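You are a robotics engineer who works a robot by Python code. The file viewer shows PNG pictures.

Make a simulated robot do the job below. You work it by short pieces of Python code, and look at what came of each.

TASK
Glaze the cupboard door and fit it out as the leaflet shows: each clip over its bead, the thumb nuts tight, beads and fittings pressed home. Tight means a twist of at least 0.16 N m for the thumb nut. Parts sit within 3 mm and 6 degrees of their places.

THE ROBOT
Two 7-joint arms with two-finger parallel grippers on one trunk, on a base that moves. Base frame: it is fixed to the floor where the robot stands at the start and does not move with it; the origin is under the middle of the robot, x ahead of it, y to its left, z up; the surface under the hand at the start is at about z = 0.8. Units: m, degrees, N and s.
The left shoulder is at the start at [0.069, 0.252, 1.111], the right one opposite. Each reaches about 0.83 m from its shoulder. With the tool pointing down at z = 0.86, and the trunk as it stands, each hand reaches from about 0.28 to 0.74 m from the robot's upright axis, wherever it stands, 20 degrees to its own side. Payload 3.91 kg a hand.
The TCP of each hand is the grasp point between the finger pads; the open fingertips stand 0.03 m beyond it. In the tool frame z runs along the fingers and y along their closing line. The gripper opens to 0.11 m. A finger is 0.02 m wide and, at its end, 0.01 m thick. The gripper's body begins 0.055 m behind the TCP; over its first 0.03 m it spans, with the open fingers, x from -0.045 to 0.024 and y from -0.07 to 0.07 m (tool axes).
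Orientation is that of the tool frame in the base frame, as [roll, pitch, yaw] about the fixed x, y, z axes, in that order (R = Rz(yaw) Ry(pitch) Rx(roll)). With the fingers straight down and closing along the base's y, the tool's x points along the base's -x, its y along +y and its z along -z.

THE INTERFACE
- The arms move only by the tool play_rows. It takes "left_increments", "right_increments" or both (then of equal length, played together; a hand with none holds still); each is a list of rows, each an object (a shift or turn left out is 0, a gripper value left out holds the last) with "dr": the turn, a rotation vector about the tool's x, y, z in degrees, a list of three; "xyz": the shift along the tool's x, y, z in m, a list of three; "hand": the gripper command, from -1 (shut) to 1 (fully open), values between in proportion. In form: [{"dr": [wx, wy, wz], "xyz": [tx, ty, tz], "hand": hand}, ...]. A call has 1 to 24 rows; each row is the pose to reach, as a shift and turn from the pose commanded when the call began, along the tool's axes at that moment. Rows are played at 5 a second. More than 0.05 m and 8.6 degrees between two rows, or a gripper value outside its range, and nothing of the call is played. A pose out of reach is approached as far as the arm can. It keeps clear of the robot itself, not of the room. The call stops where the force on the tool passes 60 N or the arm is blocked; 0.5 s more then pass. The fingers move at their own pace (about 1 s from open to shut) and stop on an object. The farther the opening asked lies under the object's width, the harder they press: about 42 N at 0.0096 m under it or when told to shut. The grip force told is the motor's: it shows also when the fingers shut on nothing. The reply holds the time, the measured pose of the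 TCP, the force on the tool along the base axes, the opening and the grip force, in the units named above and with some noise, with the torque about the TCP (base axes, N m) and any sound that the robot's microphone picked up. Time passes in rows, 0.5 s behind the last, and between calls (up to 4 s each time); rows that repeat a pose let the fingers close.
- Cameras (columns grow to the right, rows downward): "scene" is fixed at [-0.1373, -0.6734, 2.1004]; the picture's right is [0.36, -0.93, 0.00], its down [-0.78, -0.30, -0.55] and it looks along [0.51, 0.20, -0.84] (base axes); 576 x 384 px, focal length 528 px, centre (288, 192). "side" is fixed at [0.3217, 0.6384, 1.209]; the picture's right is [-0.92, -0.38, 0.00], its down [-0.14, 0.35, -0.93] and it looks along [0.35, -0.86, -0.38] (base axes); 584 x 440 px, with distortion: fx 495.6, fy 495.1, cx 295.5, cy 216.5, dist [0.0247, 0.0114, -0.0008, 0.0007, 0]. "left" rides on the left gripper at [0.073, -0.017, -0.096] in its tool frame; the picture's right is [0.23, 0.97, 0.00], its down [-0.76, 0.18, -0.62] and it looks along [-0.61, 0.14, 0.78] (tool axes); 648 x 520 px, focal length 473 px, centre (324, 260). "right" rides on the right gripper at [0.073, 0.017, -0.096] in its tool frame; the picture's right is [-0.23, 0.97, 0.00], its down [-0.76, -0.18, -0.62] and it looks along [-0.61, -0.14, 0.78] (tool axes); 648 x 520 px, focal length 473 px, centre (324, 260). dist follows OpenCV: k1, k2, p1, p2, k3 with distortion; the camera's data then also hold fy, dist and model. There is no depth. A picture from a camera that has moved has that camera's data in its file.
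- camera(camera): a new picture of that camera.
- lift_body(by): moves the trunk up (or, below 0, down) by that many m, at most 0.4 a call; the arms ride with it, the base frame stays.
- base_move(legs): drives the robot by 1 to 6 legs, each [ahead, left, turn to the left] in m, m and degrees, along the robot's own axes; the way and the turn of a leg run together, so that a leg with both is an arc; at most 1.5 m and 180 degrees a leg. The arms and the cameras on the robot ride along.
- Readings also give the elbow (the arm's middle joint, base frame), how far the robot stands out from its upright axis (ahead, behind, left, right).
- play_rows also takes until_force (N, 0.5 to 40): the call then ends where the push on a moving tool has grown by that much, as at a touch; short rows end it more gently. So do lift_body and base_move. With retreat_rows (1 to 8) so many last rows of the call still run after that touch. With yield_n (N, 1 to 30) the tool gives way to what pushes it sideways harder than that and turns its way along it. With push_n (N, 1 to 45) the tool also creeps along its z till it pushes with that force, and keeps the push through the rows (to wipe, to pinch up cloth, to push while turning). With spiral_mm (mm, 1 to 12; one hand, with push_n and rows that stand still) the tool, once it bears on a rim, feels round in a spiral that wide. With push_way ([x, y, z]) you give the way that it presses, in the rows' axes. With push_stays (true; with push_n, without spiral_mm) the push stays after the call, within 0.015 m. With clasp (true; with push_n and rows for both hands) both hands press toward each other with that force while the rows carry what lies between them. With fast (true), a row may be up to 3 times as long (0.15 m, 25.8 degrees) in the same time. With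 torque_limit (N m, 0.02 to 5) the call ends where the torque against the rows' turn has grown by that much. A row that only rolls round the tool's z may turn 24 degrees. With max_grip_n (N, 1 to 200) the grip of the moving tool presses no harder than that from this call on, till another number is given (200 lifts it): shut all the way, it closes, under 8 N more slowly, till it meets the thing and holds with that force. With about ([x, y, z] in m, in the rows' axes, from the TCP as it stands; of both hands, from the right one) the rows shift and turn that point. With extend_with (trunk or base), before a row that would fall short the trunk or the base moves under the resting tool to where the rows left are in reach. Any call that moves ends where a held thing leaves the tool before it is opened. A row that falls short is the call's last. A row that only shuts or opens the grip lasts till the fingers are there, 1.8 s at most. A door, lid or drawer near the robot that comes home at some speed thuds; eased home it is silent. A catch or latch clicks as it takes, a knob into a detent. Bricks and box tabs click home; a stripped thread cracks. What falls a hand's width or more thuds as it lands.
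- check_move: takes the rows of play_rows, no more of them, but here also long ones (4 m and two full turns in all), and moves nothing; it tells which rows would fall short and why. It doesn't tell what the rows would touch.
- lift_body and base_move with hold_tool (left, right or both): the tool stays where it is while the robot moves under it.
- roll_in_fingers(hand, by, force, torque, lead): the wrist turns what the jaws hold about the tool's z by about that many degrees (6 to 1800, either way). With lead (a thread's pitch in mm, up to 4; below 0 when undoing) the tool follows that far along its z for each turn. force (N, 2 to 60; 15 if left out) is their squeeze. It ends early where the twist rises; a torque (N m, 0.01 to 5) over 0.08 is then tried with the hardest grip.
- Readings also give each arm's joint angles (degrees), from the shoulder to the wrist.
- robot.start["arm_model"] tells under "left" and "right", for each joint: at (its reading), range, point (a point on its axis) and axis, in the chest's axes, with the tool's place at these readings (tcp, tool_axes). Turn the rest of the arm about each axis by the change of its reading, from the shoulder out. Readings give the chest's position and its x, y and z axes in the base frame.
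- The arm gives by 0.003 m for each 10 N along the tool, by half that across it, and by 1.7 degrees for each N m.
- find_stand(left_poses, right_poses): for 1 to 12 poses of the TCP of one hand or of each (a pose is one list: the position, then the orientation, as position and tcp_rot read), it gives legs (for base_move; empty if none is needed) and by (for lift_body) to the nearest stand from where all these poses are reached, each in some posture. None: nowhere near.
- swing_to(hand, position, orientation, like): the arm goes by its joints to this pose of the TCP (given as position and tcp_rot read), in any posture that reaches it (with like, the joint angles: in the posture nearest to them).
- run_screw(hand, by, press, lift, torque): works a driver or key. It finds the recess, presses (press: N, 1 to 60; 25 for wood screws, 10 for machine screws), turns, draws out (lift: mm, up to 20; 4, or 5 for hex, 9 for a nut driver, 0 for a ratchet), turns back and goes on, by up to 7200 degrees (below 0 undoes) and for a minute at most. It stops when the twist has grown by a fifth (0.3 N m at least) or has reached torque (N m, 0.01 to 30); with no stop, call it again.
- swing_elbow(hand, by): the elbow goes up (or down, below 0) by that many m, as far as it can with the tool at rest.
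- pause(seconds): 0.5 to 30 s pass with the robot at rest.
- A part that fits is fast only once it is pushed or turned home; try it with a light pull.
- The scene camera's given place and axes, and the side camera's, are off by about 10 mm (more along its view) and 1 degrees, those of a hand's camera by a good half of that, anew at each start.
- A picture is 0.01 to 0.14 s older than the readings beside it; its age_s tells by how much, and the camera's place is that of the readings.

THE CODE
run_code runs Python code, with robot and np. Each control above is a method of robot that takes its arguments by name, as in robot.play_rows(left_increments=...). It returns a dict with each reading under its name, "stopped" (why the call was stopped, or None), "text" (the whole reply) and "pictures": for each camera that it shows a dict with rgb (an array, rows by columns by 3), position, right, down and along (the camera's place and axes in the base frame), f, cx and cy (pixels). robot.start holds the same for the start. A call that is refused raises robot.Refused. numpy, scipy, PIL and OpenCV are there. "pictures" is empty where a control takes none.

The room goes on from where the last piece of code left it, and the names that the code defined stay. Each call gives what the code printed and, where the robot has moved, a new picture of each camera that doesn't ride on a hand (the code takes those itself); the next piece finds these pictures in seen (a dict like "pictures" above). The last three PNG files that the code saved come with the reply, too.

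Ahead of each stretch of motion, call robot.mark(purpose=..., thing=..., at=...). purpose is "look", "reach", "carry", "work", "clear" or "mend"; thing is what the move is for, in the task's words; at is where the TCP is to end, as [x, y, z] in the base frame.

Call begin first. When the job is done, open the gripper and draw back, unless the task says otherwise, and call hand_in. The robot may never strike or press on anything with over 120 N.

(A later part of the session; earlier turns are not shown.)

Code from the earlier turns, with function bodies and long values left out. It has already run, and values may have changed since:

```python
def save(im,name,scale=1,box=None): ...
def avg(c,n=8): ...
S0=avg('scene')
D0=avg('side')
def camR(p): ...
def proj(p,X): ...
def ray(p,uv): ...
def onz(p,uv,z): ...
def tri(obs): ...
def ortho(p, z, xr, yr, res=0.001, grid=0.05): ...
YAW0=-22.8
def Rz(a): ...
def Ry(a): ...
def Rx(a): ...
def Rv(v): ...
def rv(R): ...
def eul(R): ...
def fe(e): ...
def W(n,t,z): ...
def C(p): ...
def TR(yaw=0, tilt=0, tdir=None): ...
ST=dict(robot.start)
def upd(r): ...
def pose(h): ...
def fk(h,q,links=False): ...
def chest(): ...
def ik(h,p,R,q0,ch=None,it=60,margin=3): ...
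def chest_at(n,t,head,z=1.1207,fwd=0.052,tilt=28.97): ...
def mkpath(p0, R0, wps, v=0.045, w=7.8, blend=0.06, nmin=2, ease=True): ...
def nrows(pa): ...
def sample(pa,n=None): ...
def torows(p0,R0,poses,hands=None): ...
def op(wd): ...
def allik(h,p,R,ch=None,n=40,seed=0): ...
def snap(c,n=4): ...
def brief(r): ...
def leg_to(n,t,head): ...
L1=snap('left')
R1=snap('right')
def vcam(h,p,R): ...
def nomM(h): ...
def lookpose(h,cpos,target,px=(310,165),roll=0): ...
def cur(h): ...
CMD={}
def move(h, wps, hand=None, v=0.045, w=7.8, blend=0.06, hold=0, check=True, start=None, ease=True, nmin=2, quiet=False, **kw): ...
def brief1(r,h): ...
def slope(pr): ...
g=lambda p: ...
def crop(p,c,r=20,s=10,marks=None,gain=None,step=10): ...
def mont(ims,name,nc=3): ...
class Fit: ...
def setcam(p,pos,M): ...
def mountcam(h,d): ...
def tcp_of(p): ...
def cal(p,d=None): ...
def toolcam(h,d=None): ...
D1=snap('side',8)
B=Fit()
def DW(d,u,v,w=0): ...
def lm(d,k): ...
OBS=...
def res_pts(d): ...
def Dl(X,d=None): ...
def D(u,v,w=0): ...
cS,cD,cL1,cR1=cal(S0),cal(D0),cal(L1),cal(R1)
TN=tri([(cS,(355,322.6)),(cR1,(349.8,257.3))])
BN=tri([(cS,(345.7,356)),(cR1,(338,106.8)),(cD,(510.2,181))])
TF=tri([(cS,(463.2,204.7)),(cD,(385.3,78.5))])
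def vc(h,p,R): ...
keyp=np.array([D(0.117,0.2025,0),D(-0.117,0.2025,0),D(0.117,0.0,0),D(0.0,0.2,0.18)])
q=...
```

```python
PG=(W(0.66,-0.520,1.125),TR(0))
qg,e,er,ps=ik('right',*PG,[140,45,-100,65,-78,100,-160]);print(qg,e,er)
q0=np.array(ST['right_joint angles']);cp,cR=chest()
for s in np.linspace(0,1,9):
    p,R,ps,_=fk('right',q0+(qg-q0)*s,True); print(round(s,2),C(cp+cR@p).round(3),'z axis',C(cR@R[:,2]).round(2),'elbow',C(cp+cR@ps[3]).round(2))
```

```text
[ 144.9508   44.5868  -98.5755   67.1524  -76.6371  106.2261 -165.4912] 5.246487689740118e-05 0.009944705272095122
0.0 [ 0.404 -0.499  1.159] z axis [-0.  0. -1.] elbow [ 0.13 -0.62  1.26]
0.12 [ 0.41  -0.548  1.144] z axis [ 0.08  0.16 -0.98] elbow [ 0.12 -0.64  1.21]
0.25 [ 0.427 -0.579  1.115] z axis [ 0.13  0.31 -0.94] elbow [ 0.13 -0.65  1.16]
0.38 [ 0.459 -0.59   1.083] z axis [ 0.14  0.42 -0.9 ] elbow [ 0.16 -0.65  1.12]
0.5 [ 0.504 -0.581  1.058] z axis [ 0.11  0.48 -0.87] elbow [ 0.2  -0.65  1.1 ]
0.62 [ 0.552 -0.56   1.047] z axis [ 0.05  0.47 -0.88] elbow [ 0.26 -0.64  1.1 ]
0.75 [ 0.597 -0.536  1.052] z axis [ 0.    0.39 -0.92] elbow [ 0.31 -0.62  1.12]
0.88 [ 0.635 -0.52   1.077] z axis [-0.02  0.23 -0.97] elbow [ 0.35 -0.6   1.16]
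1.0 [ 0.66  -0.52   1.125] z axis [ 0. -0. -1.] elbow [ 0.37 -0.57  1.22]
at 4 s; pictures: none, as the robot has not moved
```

```python
for pos,tilt,like in [((0.55,-0.52,1.19),10,[145,55,-100,95,-75,100,-150]),((0.55,-0.52,1.18),5,[150,55,-95,95,-70,100,-150]),((0.58,-0.52,1.21),15,[150,55,-100,95,-75,100,-150])]:
    qg,e,er,ps=ik('right',W(*pos),TR(0,tilt),like);print(pos,qg.round(0),e,er)
    for s in np.linspace(0,1,7):
        p,R,ps,_=fk('right',q0+(qg-q0)*s,True); tp=[C(cp+cR@(p+R@np.array([0,y,0.03]))).round(3) for y in(-0.065,0.065)];print('  ',round(s,2),C(cp+cR@p).round(3),tp)
```

```text
(0.55, -0.52, 1.19) [ 157.   63.  -95.   94.  -73.  109. -154.] 6.363384187482562e-06 0.0013240805766626678
   0.0 [ 0.404 -0.499  1.159] [array([ 0.394, -0.563,  1.129]), array([ 0.413, -0.434,  1.129])]
   0.17 [ 0.399 -0.545  1.147] [array([ 0.386, -0.603,  1.108]), array([ 0.418, -0.479,  1.128])]
   0.33 [ 0.414 -0.567  1.127] [array([ 0.403, -0.62 ,  1.079]), array([ 0.434, -0.499,  1.117])]
   0.5 [ 0.448 -0.565  1.113] [array([ 0.442, -0.615,  1.062]), array([ 0.465, -0.496,  1.108])]
   0.67 [ 0.491 -0.547  1.118] [array([ 0.491, -0.599,  1.068]), array([ 0.502, -0.477,  1.111])]
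   0.83 [ 0.529 -0.527  1.144] [array([ 0.533, -0.585,  1.101]), array([ 0.534, -0.458,  1.128])]
   1.0 [ 0.55 -0.52  1.19] [array([ 0.555, -0.585,  1.16 ]), array([ 0.555, -0.455,  1.16 ])]
(0.55, -0.52, 1.18) [ 156.   61.  -96.   92.  -72.  112. -154.] 0.00015889958492175973 0.017804077348420613
   0.0 [ 0.404 -0.499  1.159] [array([ 0.394, -0.563,  1.129]), array([ 0.413, -0.434,  1.129])]
   0.17 [ 0.398 -0.546  1.146] [array([ 0.385, -0.604,  1.106]), array([ 0.417, -0.48 ,  1.127])]
   0.33 [ 0.413 -0.568  1.122] [array([ 0.401, -0.62 ,  1.074]), array([ 0.433, -0.5  ,  1.113])]
   0.5 [ 0.448 -0.565  1.106] [array([ 0.44 , -0.614,  1.055]), array([ 0.464, -0.496,  1.102])]
   0.67 [ 0.491 -0.547  1.109] [array([ 0.489, -0.597,  1.059]), array([ 0.5  , -0.476,  1.103])]
   0.83 [ 0.529 -0.527  1.134] [array([ 0.53 , -0.584,  1.091]), array([ 0.532, -0.457,  1.119])]
   1.0 [ 0.55 -0.52  1.18] [array([ 0.552, -0.585,  1.15 ]), array([ 0.552, -0.455,  1.15 ])]
(0.58, -0.52, 1.21) [ 159.   59.  -96.   89.  -75.  105. -157.] 3.315807733356197e-06 0.0009089879096911065
   0.0 [ 0.404 -0.499  1.159] [array([ 0.394, -0.563,  1.129]), array([ 0.413, -0.434,  1.129])]
   0.17 [ 0.403 -0.548  1.148] [array([ 0.391, -0.606,  1.107]), array([ 0.423, -0.482,  1.13 ])]
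   0.33 [ 0.424 -0.572  1.128] [array([ 0.414, -0.623,  1.078]), array([ 0.446, -0.504,  1.12 ])]
   0.5 [ 0.466 -0.569  1.115] [array([ 0.462, -0.617,  1.063]), array([ 0.483, -0.5  ,  1.114])]
   0.67 [ 0.515 -0.549  1.124] [array([ 0.517, -0.599,  1.073]), array([ 0.526, -0.479,  1.12 ])]
   0.83 [ 0.557 -0.527  1.155] [array([ 0.564, -0.584,  1.112]), array([ 0.564, -0.457,  1.142])]
   1.0 [ 0.58 -0.52  1.21] [array([ 0.588, -0.585,  1.181]), array([ 0.588, -0.455,  1.181])]
at 4 s; pictures: none, as the robot has not moved
```

```python
p,R=W(0.585,0.125,1.08),TR(-20,0)
print(proj(vc('left',p,R),keyp).round(0).tolist())
robot.mark(purpose='reach',thing='long bead (waiting beside the rebate)',at=list(p))
r=move('left',[(p,R)])
L3=snap('left')
p,R=W(0.55,-0.52,1.18),TR(0,10)
qg,e,er,ps=ik('right',p,R,[145,55,-100,95,-75,100,-150])
robot.mark(purpose='reach',thing='pane',at=list(W(0.6925,-0.52,1.021)))
r=robot.swing_to(hand='right',position=[float(x) for x in p],orientation=[float(x) for x in eul(R)],like=[float(x) for x in qg]);brief1(r,'right');CMD['right']=(p,R)
R3=snap('right')
save(L3,'a.png',2);save(R3,'b.png',2)
```

```text
[[286.0, 295.0], [231.0, 44.0], [89.0, 311.0], [226.0, 366.0]]
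t 6.3 stopped: None | left C [0.5835 0.1236 1.0816] rot [-179.9, 0.4, 137.0] F(C) [ 0.3 -0.4 -0.4] T(C) [-0.04  0.01  0.01] open 0.11 0.1 q [137.7, 55.7, -82.7, 119.1, -69.3, 104.1, -124.9] chest [0.1487, -0.1366, 1.1227]
  > left joints allow a turn about the tool's z of: [50.0, -300.0]
t 11.3 stopped: None | right C [ 0.5497 -0.521   1.1802] rot [179.8, 10.1, 157.3] F(C) [0.4 0.4 0. ] T(C) [ 0.   -0.01 -0.02] open 0.1102 0.0 q [154.5, 63.4, -90.9, 95.3, -74.4, 109.6, -153.7] chest [0.1499, -0.1379, 1.119]
at 11 s; pictures: scene, side, a.png, b.png
```

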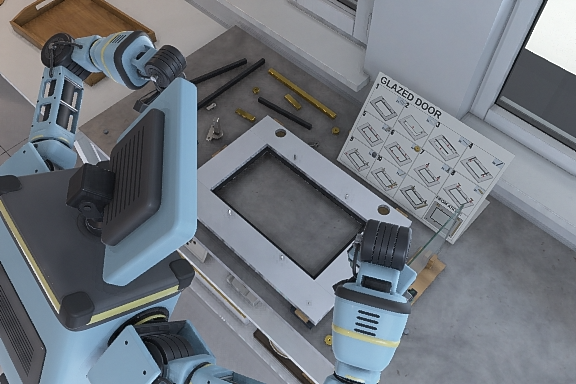

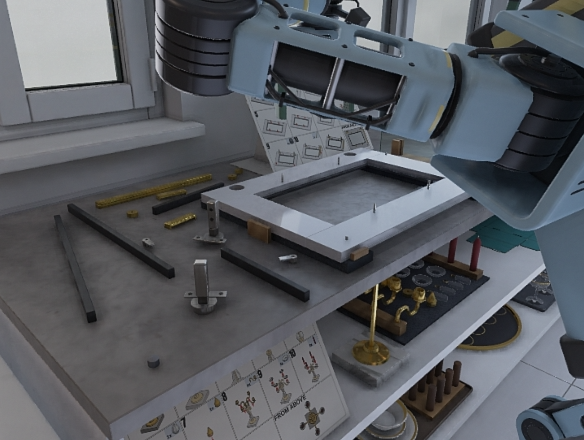

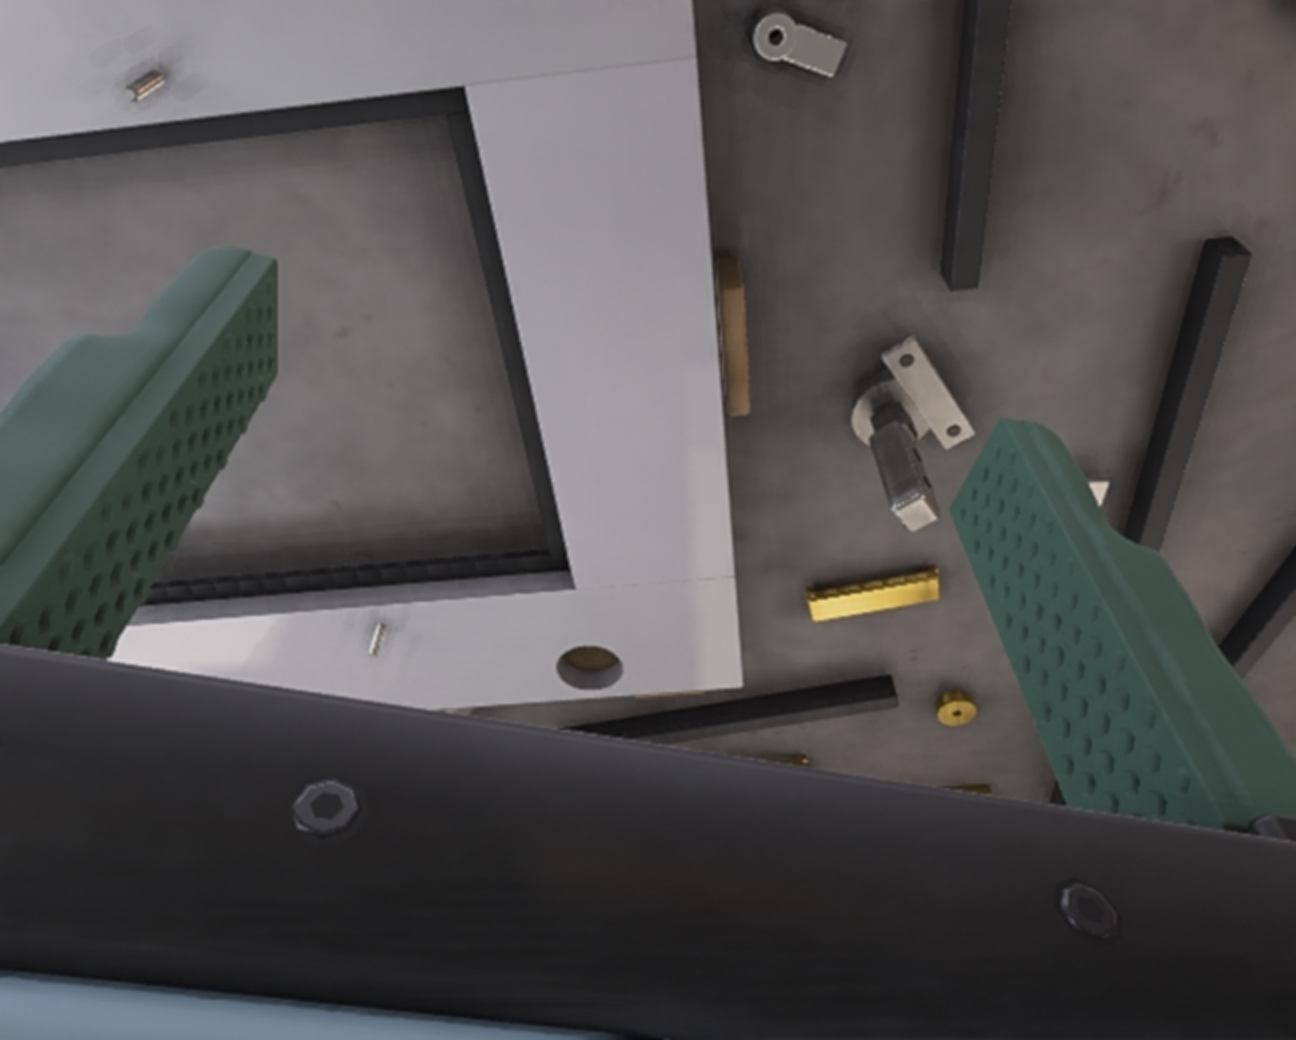

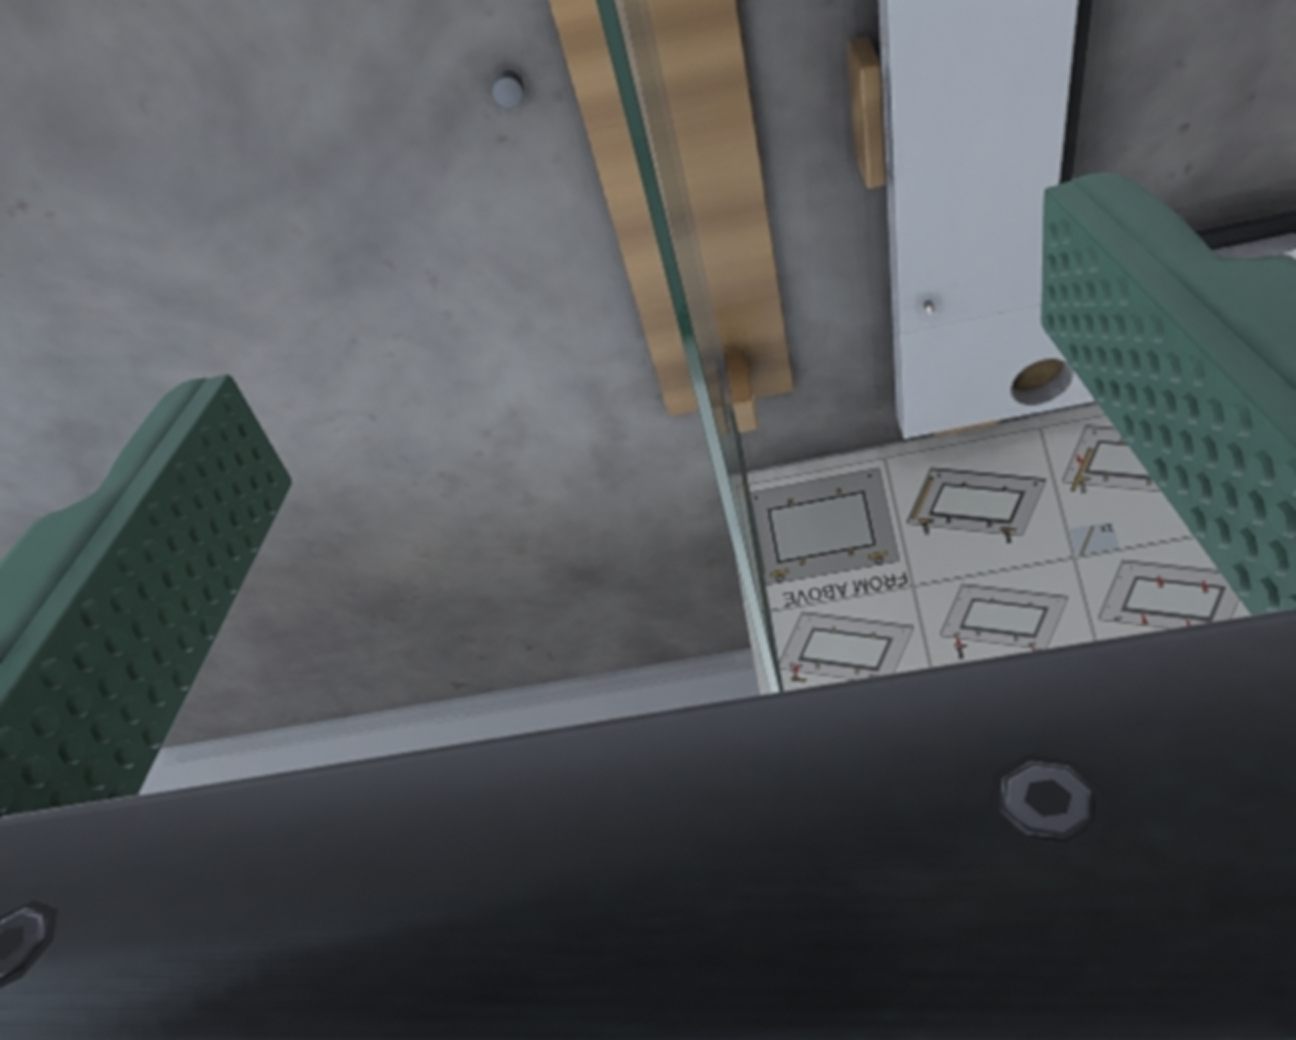

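```python
def addobs(p,o):
    OBS.append((p,o))
    if p['h'] in('left','right') and 'e%d'%p['i'] not in B.v: B.add('e%d'%p['i'],np.zeros(6),[.001]*3+[.12]*3)
def show_res(k=2):
    for (p,o),a in list(zip(OBS,res_pts(B.v)))[-k:]: print(p.get('i'),dict(zip(o,(a*0.6).round(1).tolist())),B.v.get('e%d'%p.get('i',-1)))
addobs(L3,{'iNL':(232.5,43),'iFL':(287.5,294),'FL':(371.5,343),'holeL':(295,333.5)})
addobs(R3,{'FR':(451.5,219.5),'holeR':(520.5,190.5),'bufR':(253.7,46)})
B.solve(res_pts);show_res()
for k in['mleft','mright','door','dim','hole','tip']: print(k,B.v[k],B.sd[k])
print(C(B.v['paneTN']))
c=cal(R3);c0=vc('right',*R3['tcp'])
for cc in(c,c0): print([C(onz(cc,uv,B.v['paneTN'][2])).round(4).tolist() for uv in[(303.7,0),(343,168),(384,346.5)]],C(onz(cc,(366,236),0.805)))
mont([crop(R3,(310,20),20,12),crop(R3,(343,168),20,12),crop(R3,(380,330),20,12),crop(R3,(366,232),20,12,gain='auto')],'a.png',2)
```

```text
7 {'iNL': [0.1, 0.3], 'iFL': [-0.1, -0.3], 'FL': [0.2, -0.1], 'holeL': [-0.1, -0.2]} [ 0.0006  0.0003 -0.0008  0.0527  0.0221  0.0285]
8 {'FR': [0.1, -0.2], 'holeR': [-0.1, 0.4], 'bufR': [0.1, -0.3]} [-0.0004  0.0005 -0.0003  0.0729  0.0287 -0.0402]
mleft [ 0.0013 -0.001  -0.0003  0.0952 -0.511   0.3911] [0.0007 0.0006 0.0011 0.1763 0.1845 0.0775]
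mright [-0.0136 -0.0003  0.0088 -0.5583  0.1811 -0.4361] [0.0005 0.0005 0.0011 0.1579 0.1645 0.0885]
door [ 0.7043 -0.1409 -0.0798  0.8343] [0.0013 0.0009 0.0899 0.0018]
dim [0.199  0.2815 0.1169 0.2023] [0.0007 0.0008 0.0004 0.0006]
hole [0.1747 0.201 ] [0.0007 0.0006]
tip [0.0095 0.0552 0.0298] [0.0001 0.0004 0.0007]
[ 0.5028 -0.52    1.0369]
[[0.5487, -0.5199, 1.0369], [0.6396, -0.5212, 1.0369], [0.8358, -0.5247, 1.0369]] [ 0.9322 -0.5314  0.805 ]
[[0.5495, -0.5204, 1.0369], [0.6405, -0.5216, 1.0369], [0.8374, -0.525, 1.0369]] [ 0.9337 -0.5319  0.805 ]
at 11 s; pictures: a.png
```

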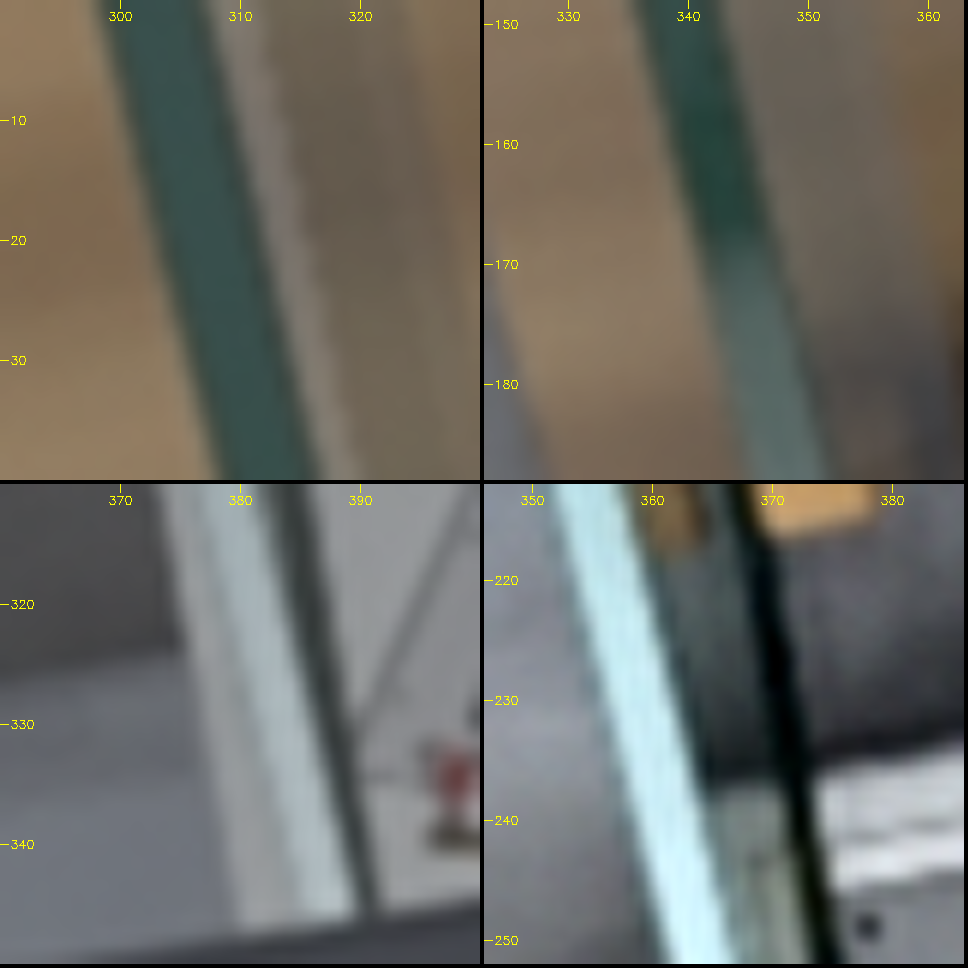

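```python
print([C(onz(c0,uv,1.0369)).round(4).tolist() for uv in[(307.3,20),(341.8,160),(386.2,340)]])
Rg=TR(-0.3);pg=W(0.695,-0.5212,1.022)
r=move('right',[(W(0.685,-0.5212,1.095),Rg),(pg,Rg)],hand=0.03,blend=0.03)
R4=snap('right');save(R4,'b.png',2)
```

```text
[[0.5578, -0.5209, 1.0369], [0.6349, -0.5212, 1.0369], [0.8275, -0.5218, 1.0369]]
t 13.1 stopped: None | right C [ 0.6952 -0.521   1.0217] rot [179.9, -0.1, 157.0] F(C) [-0.1 -0.6 -0.4] T(C) [ 0.    0.   -0.02] open 0.03 0.1 q [132.8, 43.4, -97.1, 65.6, -81.7, 96.5, -166.3] chest [0.1489, -0.1369, 1.1238]
  > right joints allow a turn about the tool's z of: [340.0, 0.0]
at 13 s; pictures: scene, side, b.png
```

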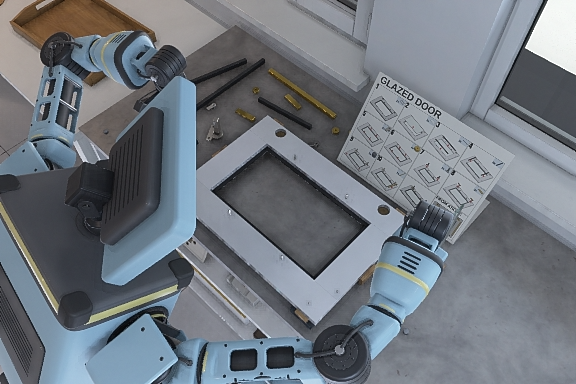

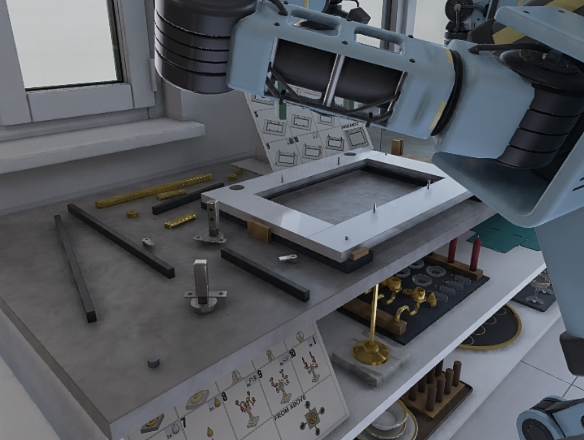

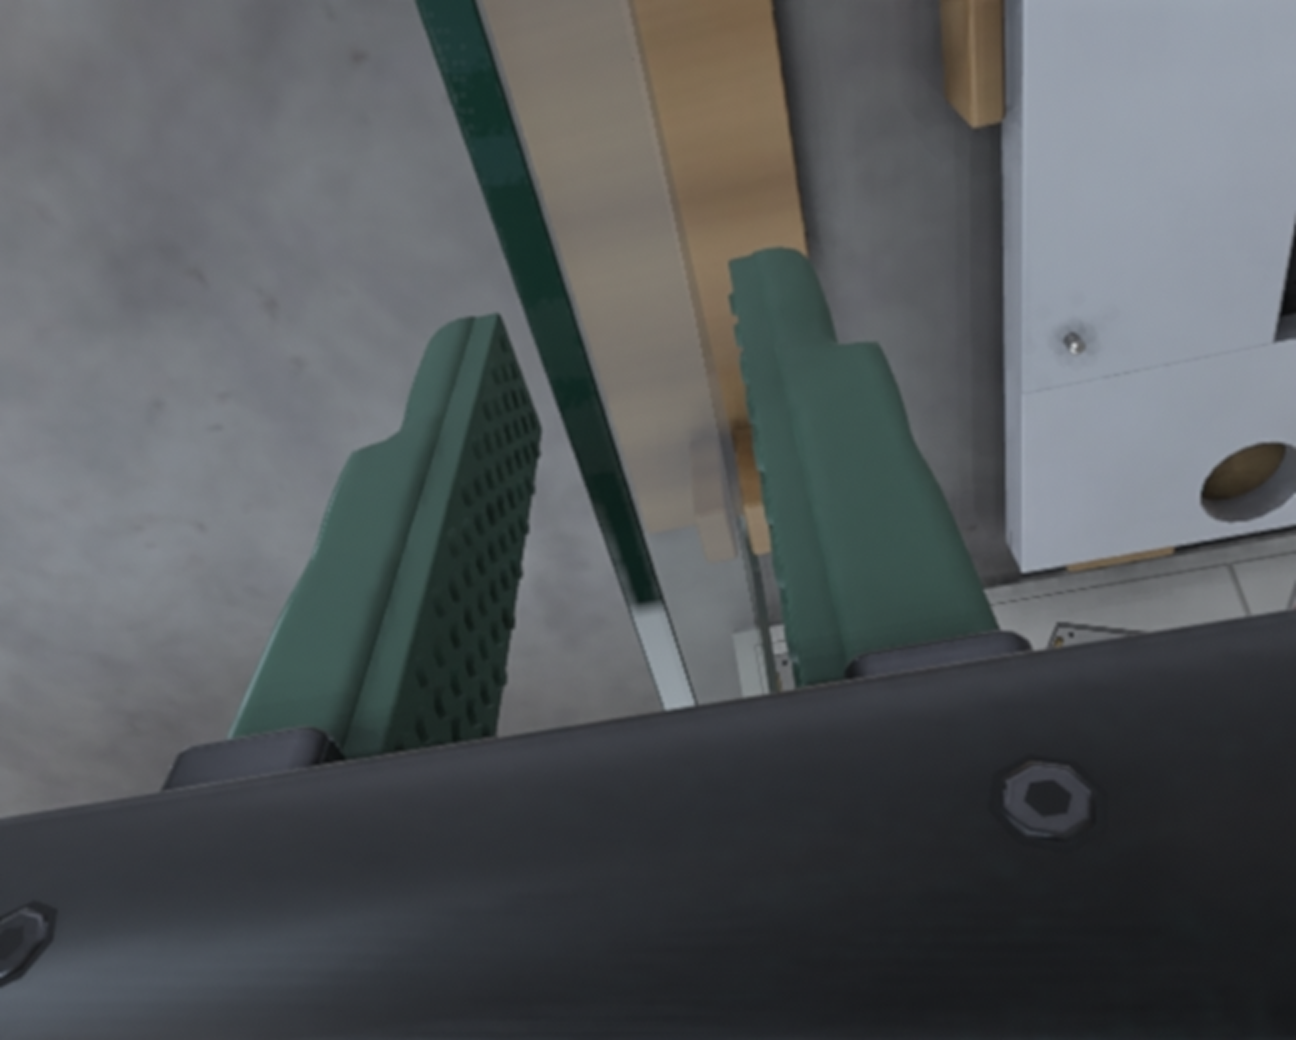

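```python
tc=toolcam('right')
for uv in[(207.7,0),(238,0),(332.5,355),(347.3,353),(316,302),(331.5,300)]: print(onz(tc,uv,-0.015))
print(proj(tc,np.array([[0.0095,-0.0152,0.0298],[-0.0095,-0.0152,0.0298],[0.0095,0.0152,0.0298]])))
addobs(R4,{'FR':(511,286.5),'iFR':(638,170.5),'holeR':(626,241)})
B.solve(res_pts);show_res(1)
# finger's outer profile
for uv in[(404,128),(418,171),(439,172),(460,226),(500,316)]:
    d=ray(tc,uv);o=tc['position'];print([(o+d*(x-o[0])/d[0]).round(4).tolist() for x in(0.004,0.008)])
```

```text
[ 0.0517 -0.0012 -0.015 ]
[ 0.0507  0.0028 -0.015 ]
[-0.0229 -0.0009 -0.015 ]
[-0.0231  0.0025 -0.015 ]
[-0.0059 -0.0005 -0.015 ]
[-0.0061  0.0027 -0.015 ]
[[250.7296 155.7826]
 [272.0152 214.219 ]
 [362.3947 130.2485]]
9 {'FR': [-0.2, -0.0], 'iFR': [-0.3, -0.2], 'holeR': [0.3, 0.1]} [-0.0005 -0.0008 -0.0003 -0.0422  0.026  -0.0214]
[[0.004, 0.0264, 0.0379], [0.008, 0.0257, 0.0288]]
[[0.004, 0.0262, 0.0126], [0.008, 0.0255, 0.0054]]
[[0.004, 0.0306, 0.0101], [0.008, 0.0296, 0.0031]]
[[0.004, 0.0304, -0.0119], [0.008, 0.0294, -0.0173]]
[[0.004, 0.0308, -0.0363], [0.008, 0.0298, -0.04]]
at 13 s; pictures: none, as the robot has not moved
```

```python
def grip(h,wd=0.0,n=1,shift=None,**kw):
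    p0,R0=CMD.get(h) or pose(h)
    row={'hand':op(wd)}
    if shift is not None: row['xyz']=[float(x) for x in shift]; CMD[h]=(p0+R0@np.array(shift),R0)
    r=robot.play_rows(**{h+'_increments':[row]*n},**kw); brief1(r,h)
    if r['stopped']: CMD.pop(h,None)
    return r
r=grip('right',0,n=3,shift=[0,0.0009,0])
assert r['right_gripper_force']>20 and r['right_opening']>0.0003
p,R=CMD['right']
robot.mark(purpose='carry',thing='pane',at=list(W(0.70,-0.133,1.0)))
r=move('right',[(p+[0,0,0.075],R)],v=0.02)
R5=snap('right');save(R5,'b.png',2)
```

```text
t 14.0 stopped: None | right C [ 0.695  -0.52    1.0224] rot [180.0, -0.1, 157.1] F(C) [ 0.5 -0.1  0.1] T(C) [-0.06  0.02  0.01] open 0.004 41.9 q [132.8, 43.3, -97.1, 65.8, -81.8, 96.5, -166.2] chest [0.1489, -0.137, 1.1238]
  > right joints allow a turn about the tool's z of: [340.0, 0.0]
t 15.4 stopped: None | right C [ 0.695  -0.5211  1.0978] rot [179.9, 0.1, 157.0] F(C) [ 1.1  0.5 -9.5] T(C) [0.01 0.04 0.03] open 0.004 41.9 q [138.8, 39.8, -94.8, 58.6, -80.9, 104.8, -169.0] chest [0.1488, -0.1381, 1.1223]
  > right joints allow a turn about the tool's z of: [340.0, 0.0]
at 15 s; pictures: scene, side, b.png
```

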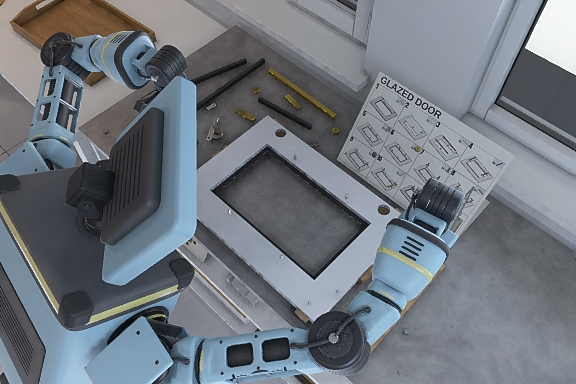

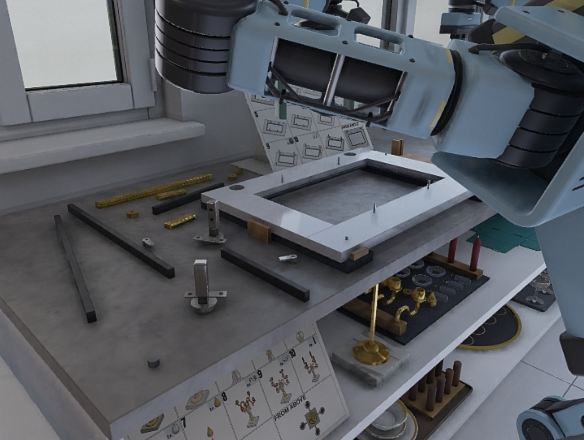

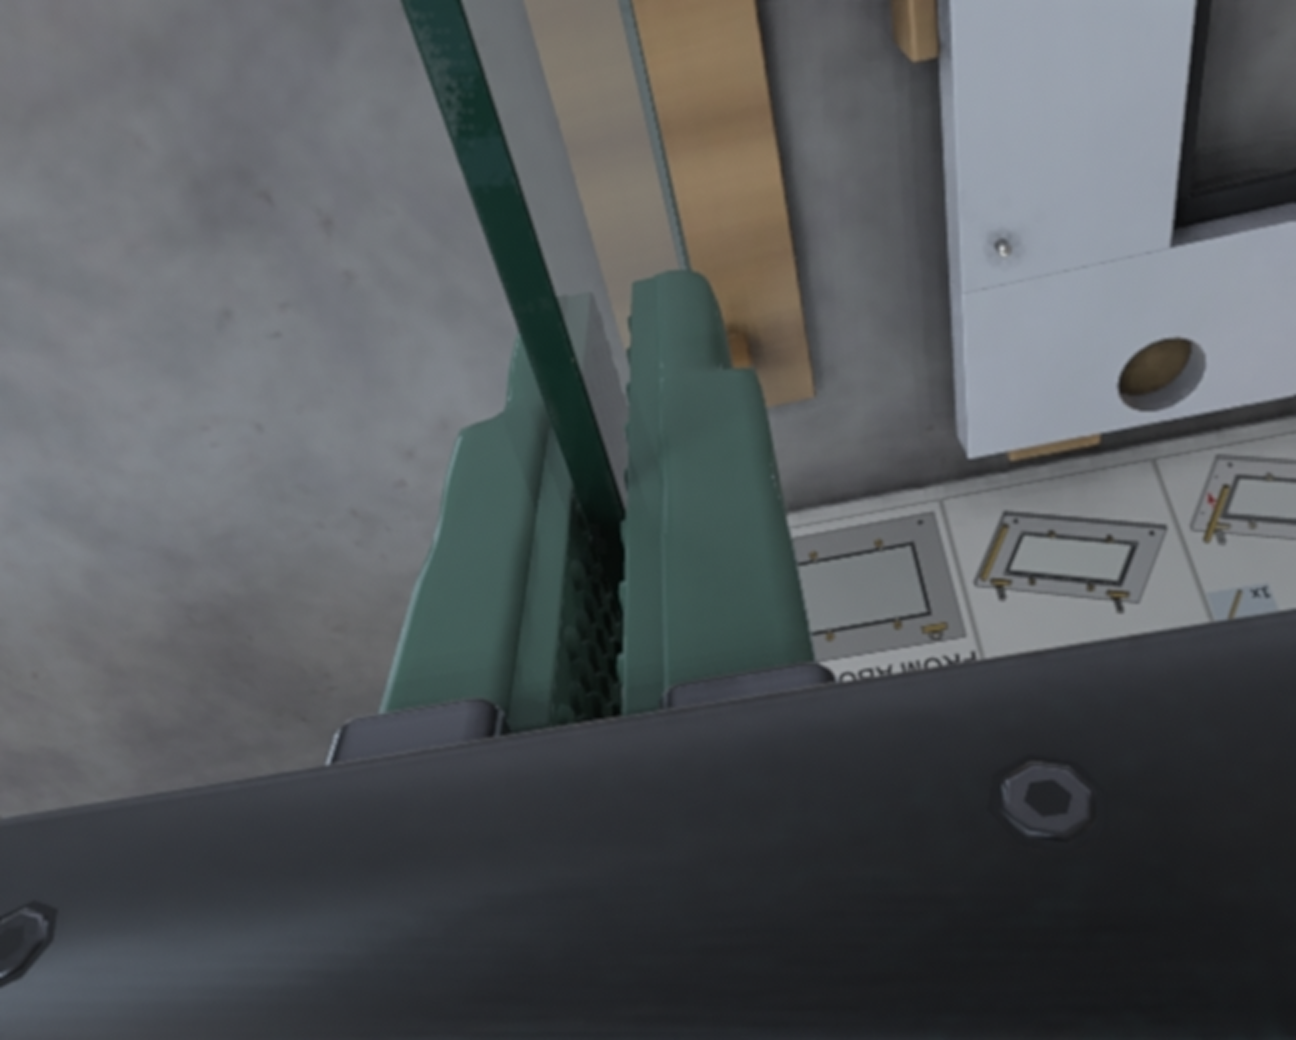

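```python
PB=np.array([-0.0076,0,0.2148])   # middle of the pane's foot in the tool frame
dy=B.v['door'][2]
Rin=TR(-90+dy,32,dy)
ph=D(0.106,0,0.016)-Rin@PB
print(C(ph))
wps=[(W(0.685,-0.40,1.105),TR(-35,4,0)),(W(0.68,-0.22,1.085),TR(-78,20,0)),(ph+[0,0,0.02],Rin),(ph,Rin)]
p0,R0_=CMD['right']
for p,R,s in sample(mkpath(p0,R0_,wps,0.035,6.5)):
    print(round(s,2),[C(p+R@np.array([x,0,0.2148])).round(3).tolist() for x in(0.1924,-0.2076)])
r=move('right',wps,v=0.035,w=6.5)
R6=snap('right');L4=snap('left');save(L4,'a.png',2);save(R6,'b.png',2)
```

```text
[ 0.6963 -0.1328  1.0332]
0.11 [[0.504, -0.493, 0.882], [0.903, -0.522, 0.885]]
0.29 [[0.507, -0.451, 0.881], [0.901, -0.522, 0.888]]
0.47 [[0.513, -0.409, 0.88], [0.896, -0.522, 0.892]]
0.65 [[0.521, -0.367, 0.88], [0.89, -0.522, 0.896]]
0.82 [[0.532, -0.327, 0.879], [0.881, -0.52, 0.899]]
1.0 [[0.546, -0.286, 0.877], [0.872, -0.515, 0.902]]
1.14 [[0.564, -0.245, 0.874], [0.864, -0.507, 0.904]]
1.28 [[0.585, -0.204, 0.871], [0.856, -0.497, 0.904]]
1.42 [[0.608, -0.166, 0.868], [0.846, -0.485, 0.905]]
1.55 [[0.632, -0.13, 0.867], [0.836, -0.472, 0.904]]
1.69 [[0.657, -0.097, 0.866], [0.824, -0.459, 0.903]]
1.83 [[0.683, -0.066, 0.867], [0.812, -0.443, 0.901]]
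1.97 [[0.713, -0.034, 0.867], [0.804, -0.423, 0.896]]
2.29 [[0.745, -0.002, 0.868], [0.802, -0.397, 0.889]]
2.68 [[0.778, 0.03, 0.866], [0.805, -0.369, 0.878]]
3.3 [[0.809, 0.058, 0.864], [0.81, -0.342, 0.864]]
4.0 [[0.81, 0.06, 0.851], [0.81, -0.34, 0.851]]
t 19.2 stopped: None | right C [ 0.6955 -0.1341  1.0347] rot [148.5, -0.2, 67.0] F(C) [ 1.  -0.3 -9.6] T(C) [0.1  0.49 0.  ] open 0.004 41.9 q [141.9, 12.8, -102.3, 96.0, -99.5, 72.5, -11.9] chest [0.1503, -0.138, 1.1187]
  > right joints allow a turn about the tool's z of: [210.0, -160.0]
at 19 s; pictures: scene, side, a.png, b.png
```

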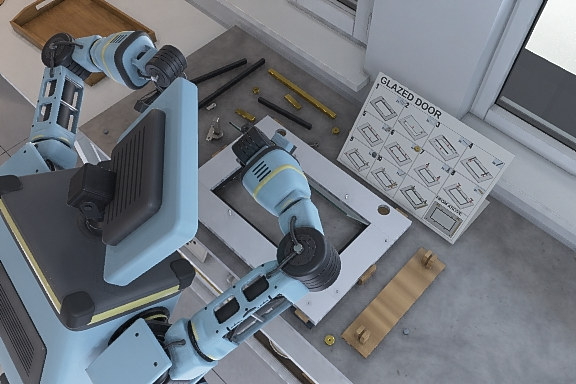

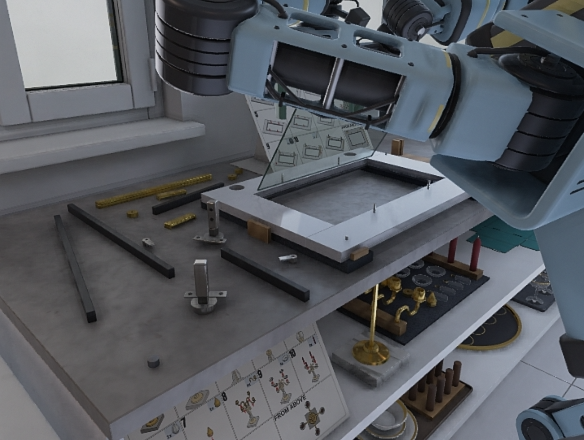

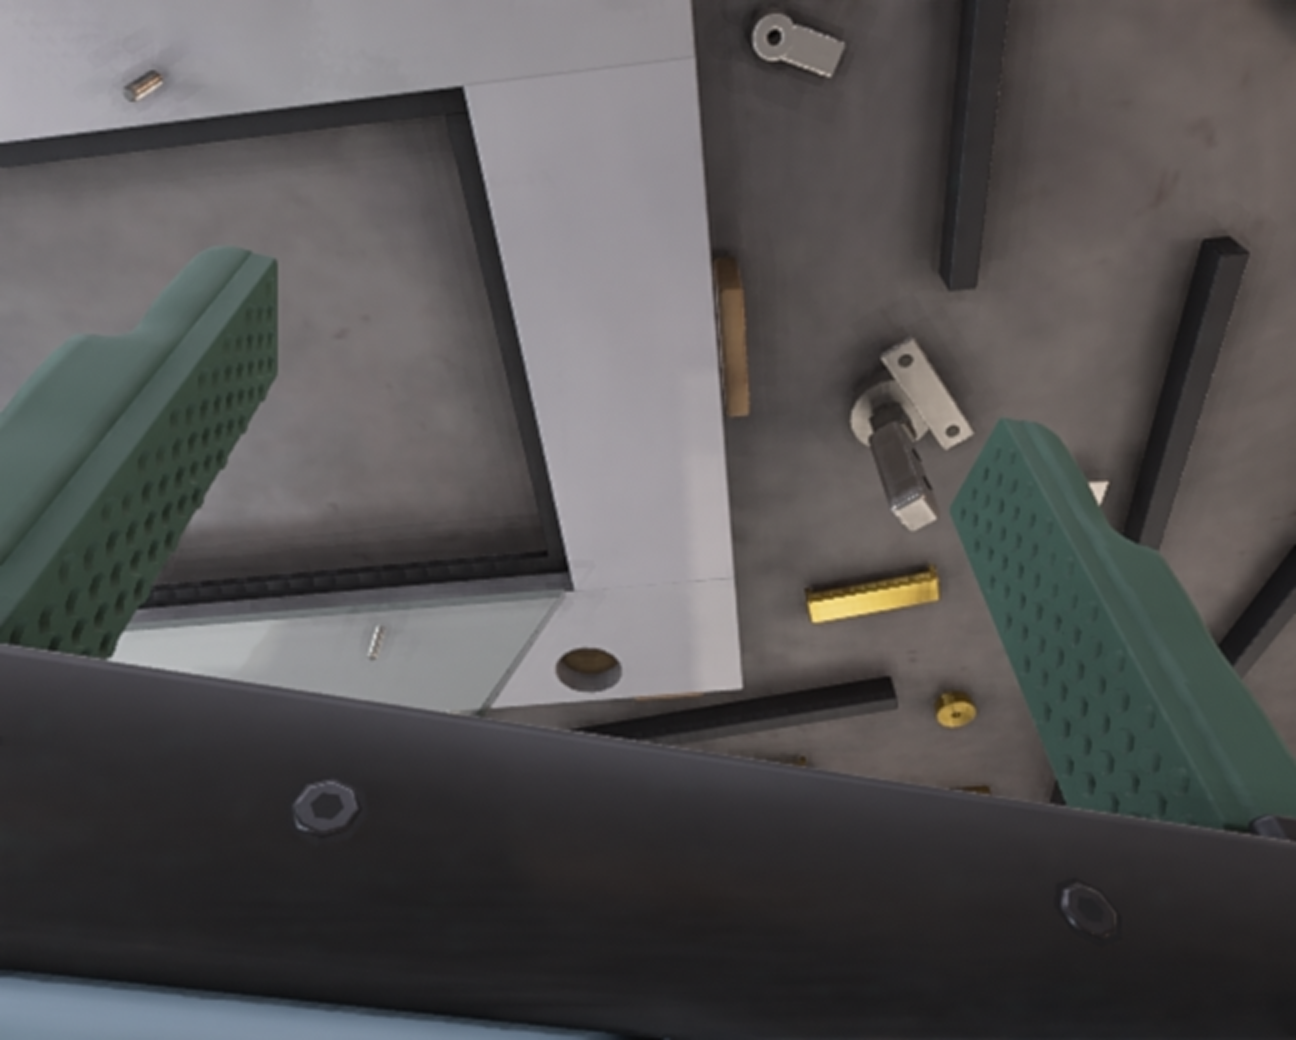

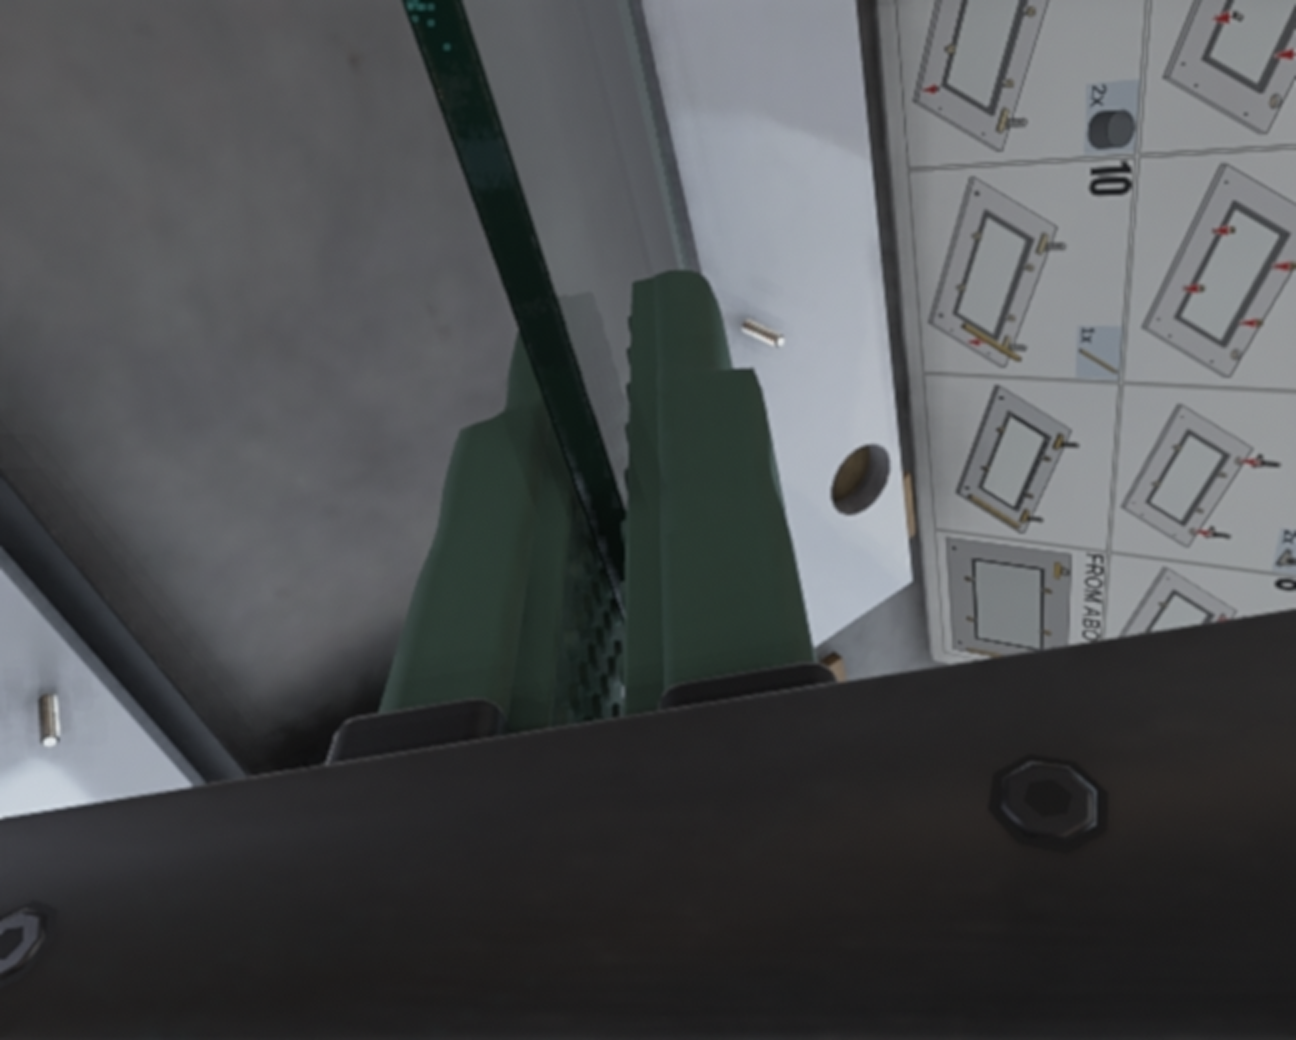

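```python
L4=snap('left',12);D2=snap('side',12);S2=snap('scene',12)
addobs(L4,{'iNL':(232,43),'iFL':(286.6,294.7),'FL':(371,344.2),'holeL':(294.3,334.3)})
addobs(R6,{'FR':(456.7,290.7),'holeR':(430.2,239.7)})
B.solve(res_pts);show_res(2)
p,R=pose('right')
cor=np.array([p+R@np.array([x,y,0.2148]) for x in(0.1924,-0.2076) for y in(-0.002,0.002)]);print(Dl(cor))
mont([crop(L4,(280,302),16,15,proj(cal(L4),cor),gain='auto'),crop(D2,(258,188),16,15,proj(cal(D2),cor),gain='auto'),crop(D2,(372,154),16,15,proj(cal(D2),cor),gain='auto'),crop(S2,(366,220),16,15,proj(cal(S2),cor),gain='auto')],'a.png',2)
print(proj(cal(L4),cor[:2]),proj(cal(D2),cor),proj(cal(S2),cor))
```

```text
13 {'iNL': [-0.2, 0.1], 'iFL': [0.1, -0.1], 'FL': [0.1, -0.2], 'holeL': [0.0, 0.1]} [-0.     -0.0001 -0.0001  0.0018  0.0288  0.06  ]
11 {'FR': [-0.2, -0.3], 'holeR': [0.1, 0.1]} [ 0.      0.0002 -0.0005  0.0599  0.0063  0.0098]
[[ 0.1024  0.1995  0.0159]
 [ 0.1058  0.1995  0.018 ]
 [ 0.1016 -0.2005  0.0146]
 [ 0.105  -0.2005  0.0166]]
[[280.6725 295.2964]
 [281.1095 299.459 ]] [[258.5555 188.4333]
 [257.4944 187.135 ]
 [371.4516 154.3269]
 [370.4787 153.3201]] [[264.2619 143.4277]
 [265.0433 142.3512]
 [367.9139 223.8787]
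 [368.8056 222.7133]]
at 19 s; pictures: a.png
```

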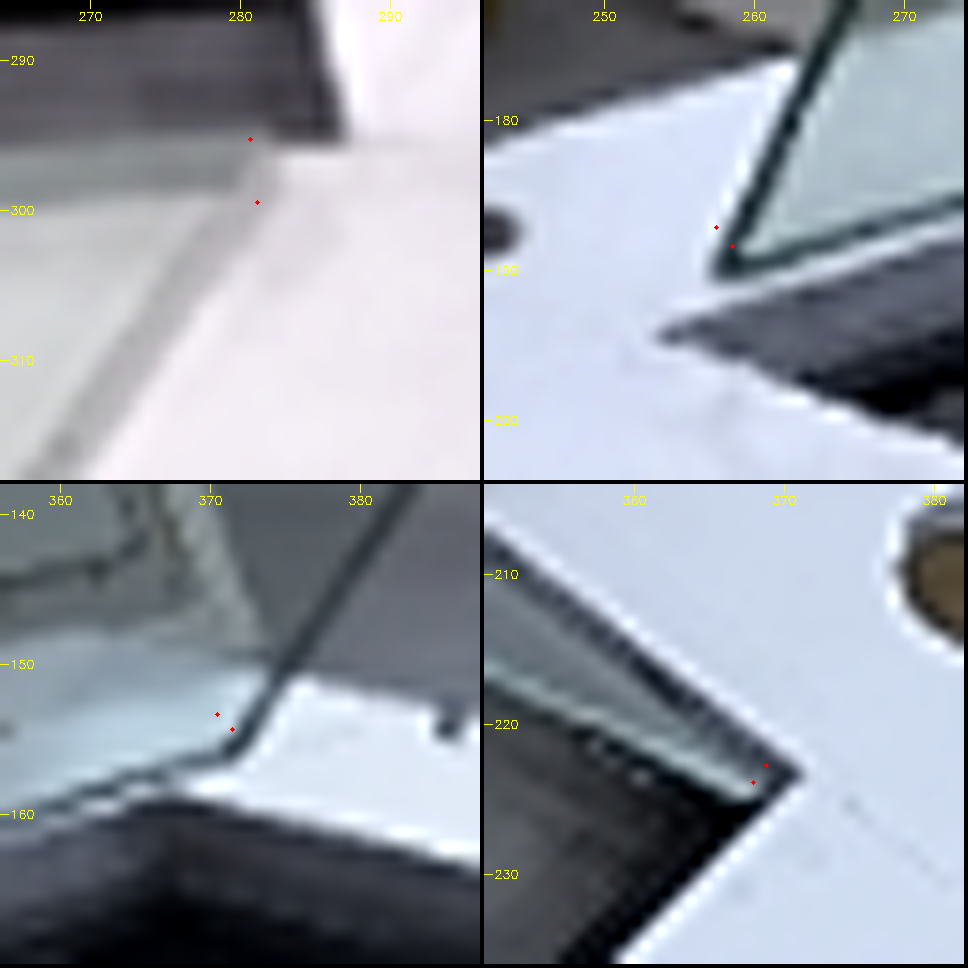

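```python
for cam,k in((D2,'iFL'),(D2,'iFR'),(S2,'iFR'),(L4,'iFL')): print(k,proj(cal(cam),lm(B.v,k)))
X,e=tri([(cal(L4),(282.3,294.5)),(cal(D2),(258.3,190.5))]);print(Dl(X),e)
X,e=tri([(cal(S2),(367.8,225.2)),(cal(D2),(372,156.3))]);print(Dl(X),e)
print(B.v['dim'],B.v['door'])
```

```text
iFL [253.5095 194.0064]
iFR [366.8984 158.3461]
iFR [371.1002 223.3482]
iFL [286.7007 294.6477]
[0.1045 0.1997 0.0113] [array([-0.7, -0.9]), array([-0.4, -0.3])]
[ 0.1006 -0.2017  0.0093] [array([-0. ,  0.1]), array([-0.1, -0.1])]
[0.1988 0.2811 0.1168 0.202 ] [ 0.704  -0.1407 -0.0915  0.8352]
at 19 s; pictures: none, as the robot has not moved
```

```python
def dD(u,v,w): return Rz(YAW0+B.v['door'][2])@np.array([u,v,w],float)
p,R=CMD['right']
r=move('right',[(p+dD(0.002,0.0008,-0.005),R),(p+dD(0.004,0.0008,-0.027),R)],v=0.002,blend=0,ease=False,until_force=4)
print(Dl(r['right_position'])-Dl(p))
R7=snap('right');L5=snap('left',8);D3=snap('side',8);S3=snap('scene',8)
mont([crop(L5,(275,290),32,8,gain='auto'),crop(D3,(262,194),20,12,gain='auto'),crop(D3,(366,160),20,12,gain='auto'),crop(S3,(366,222),20,12,gain='auto')],'a.png',2)
```

```text
t 22.3 stopped: None | right C [ 0.7001 -0.1316  1.0069] rot [148.0, 0.0, 67.0] F(C) [-1.4  0.  -6.7] T(C) [0.13 0.26 0.02] open 0.004 41.5 q [139.4, 12.3, -104.1, 96.4, -103.1, 70.7, -10.0] chest [0.1496, -0.1371, 1.1188]
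  > right joints allow a turn about the tool's z of: [220.0, -160.0]
[ 0.0038  0.0012 -0.0263]
at 22 s; pictures: scene, side, a.png
```

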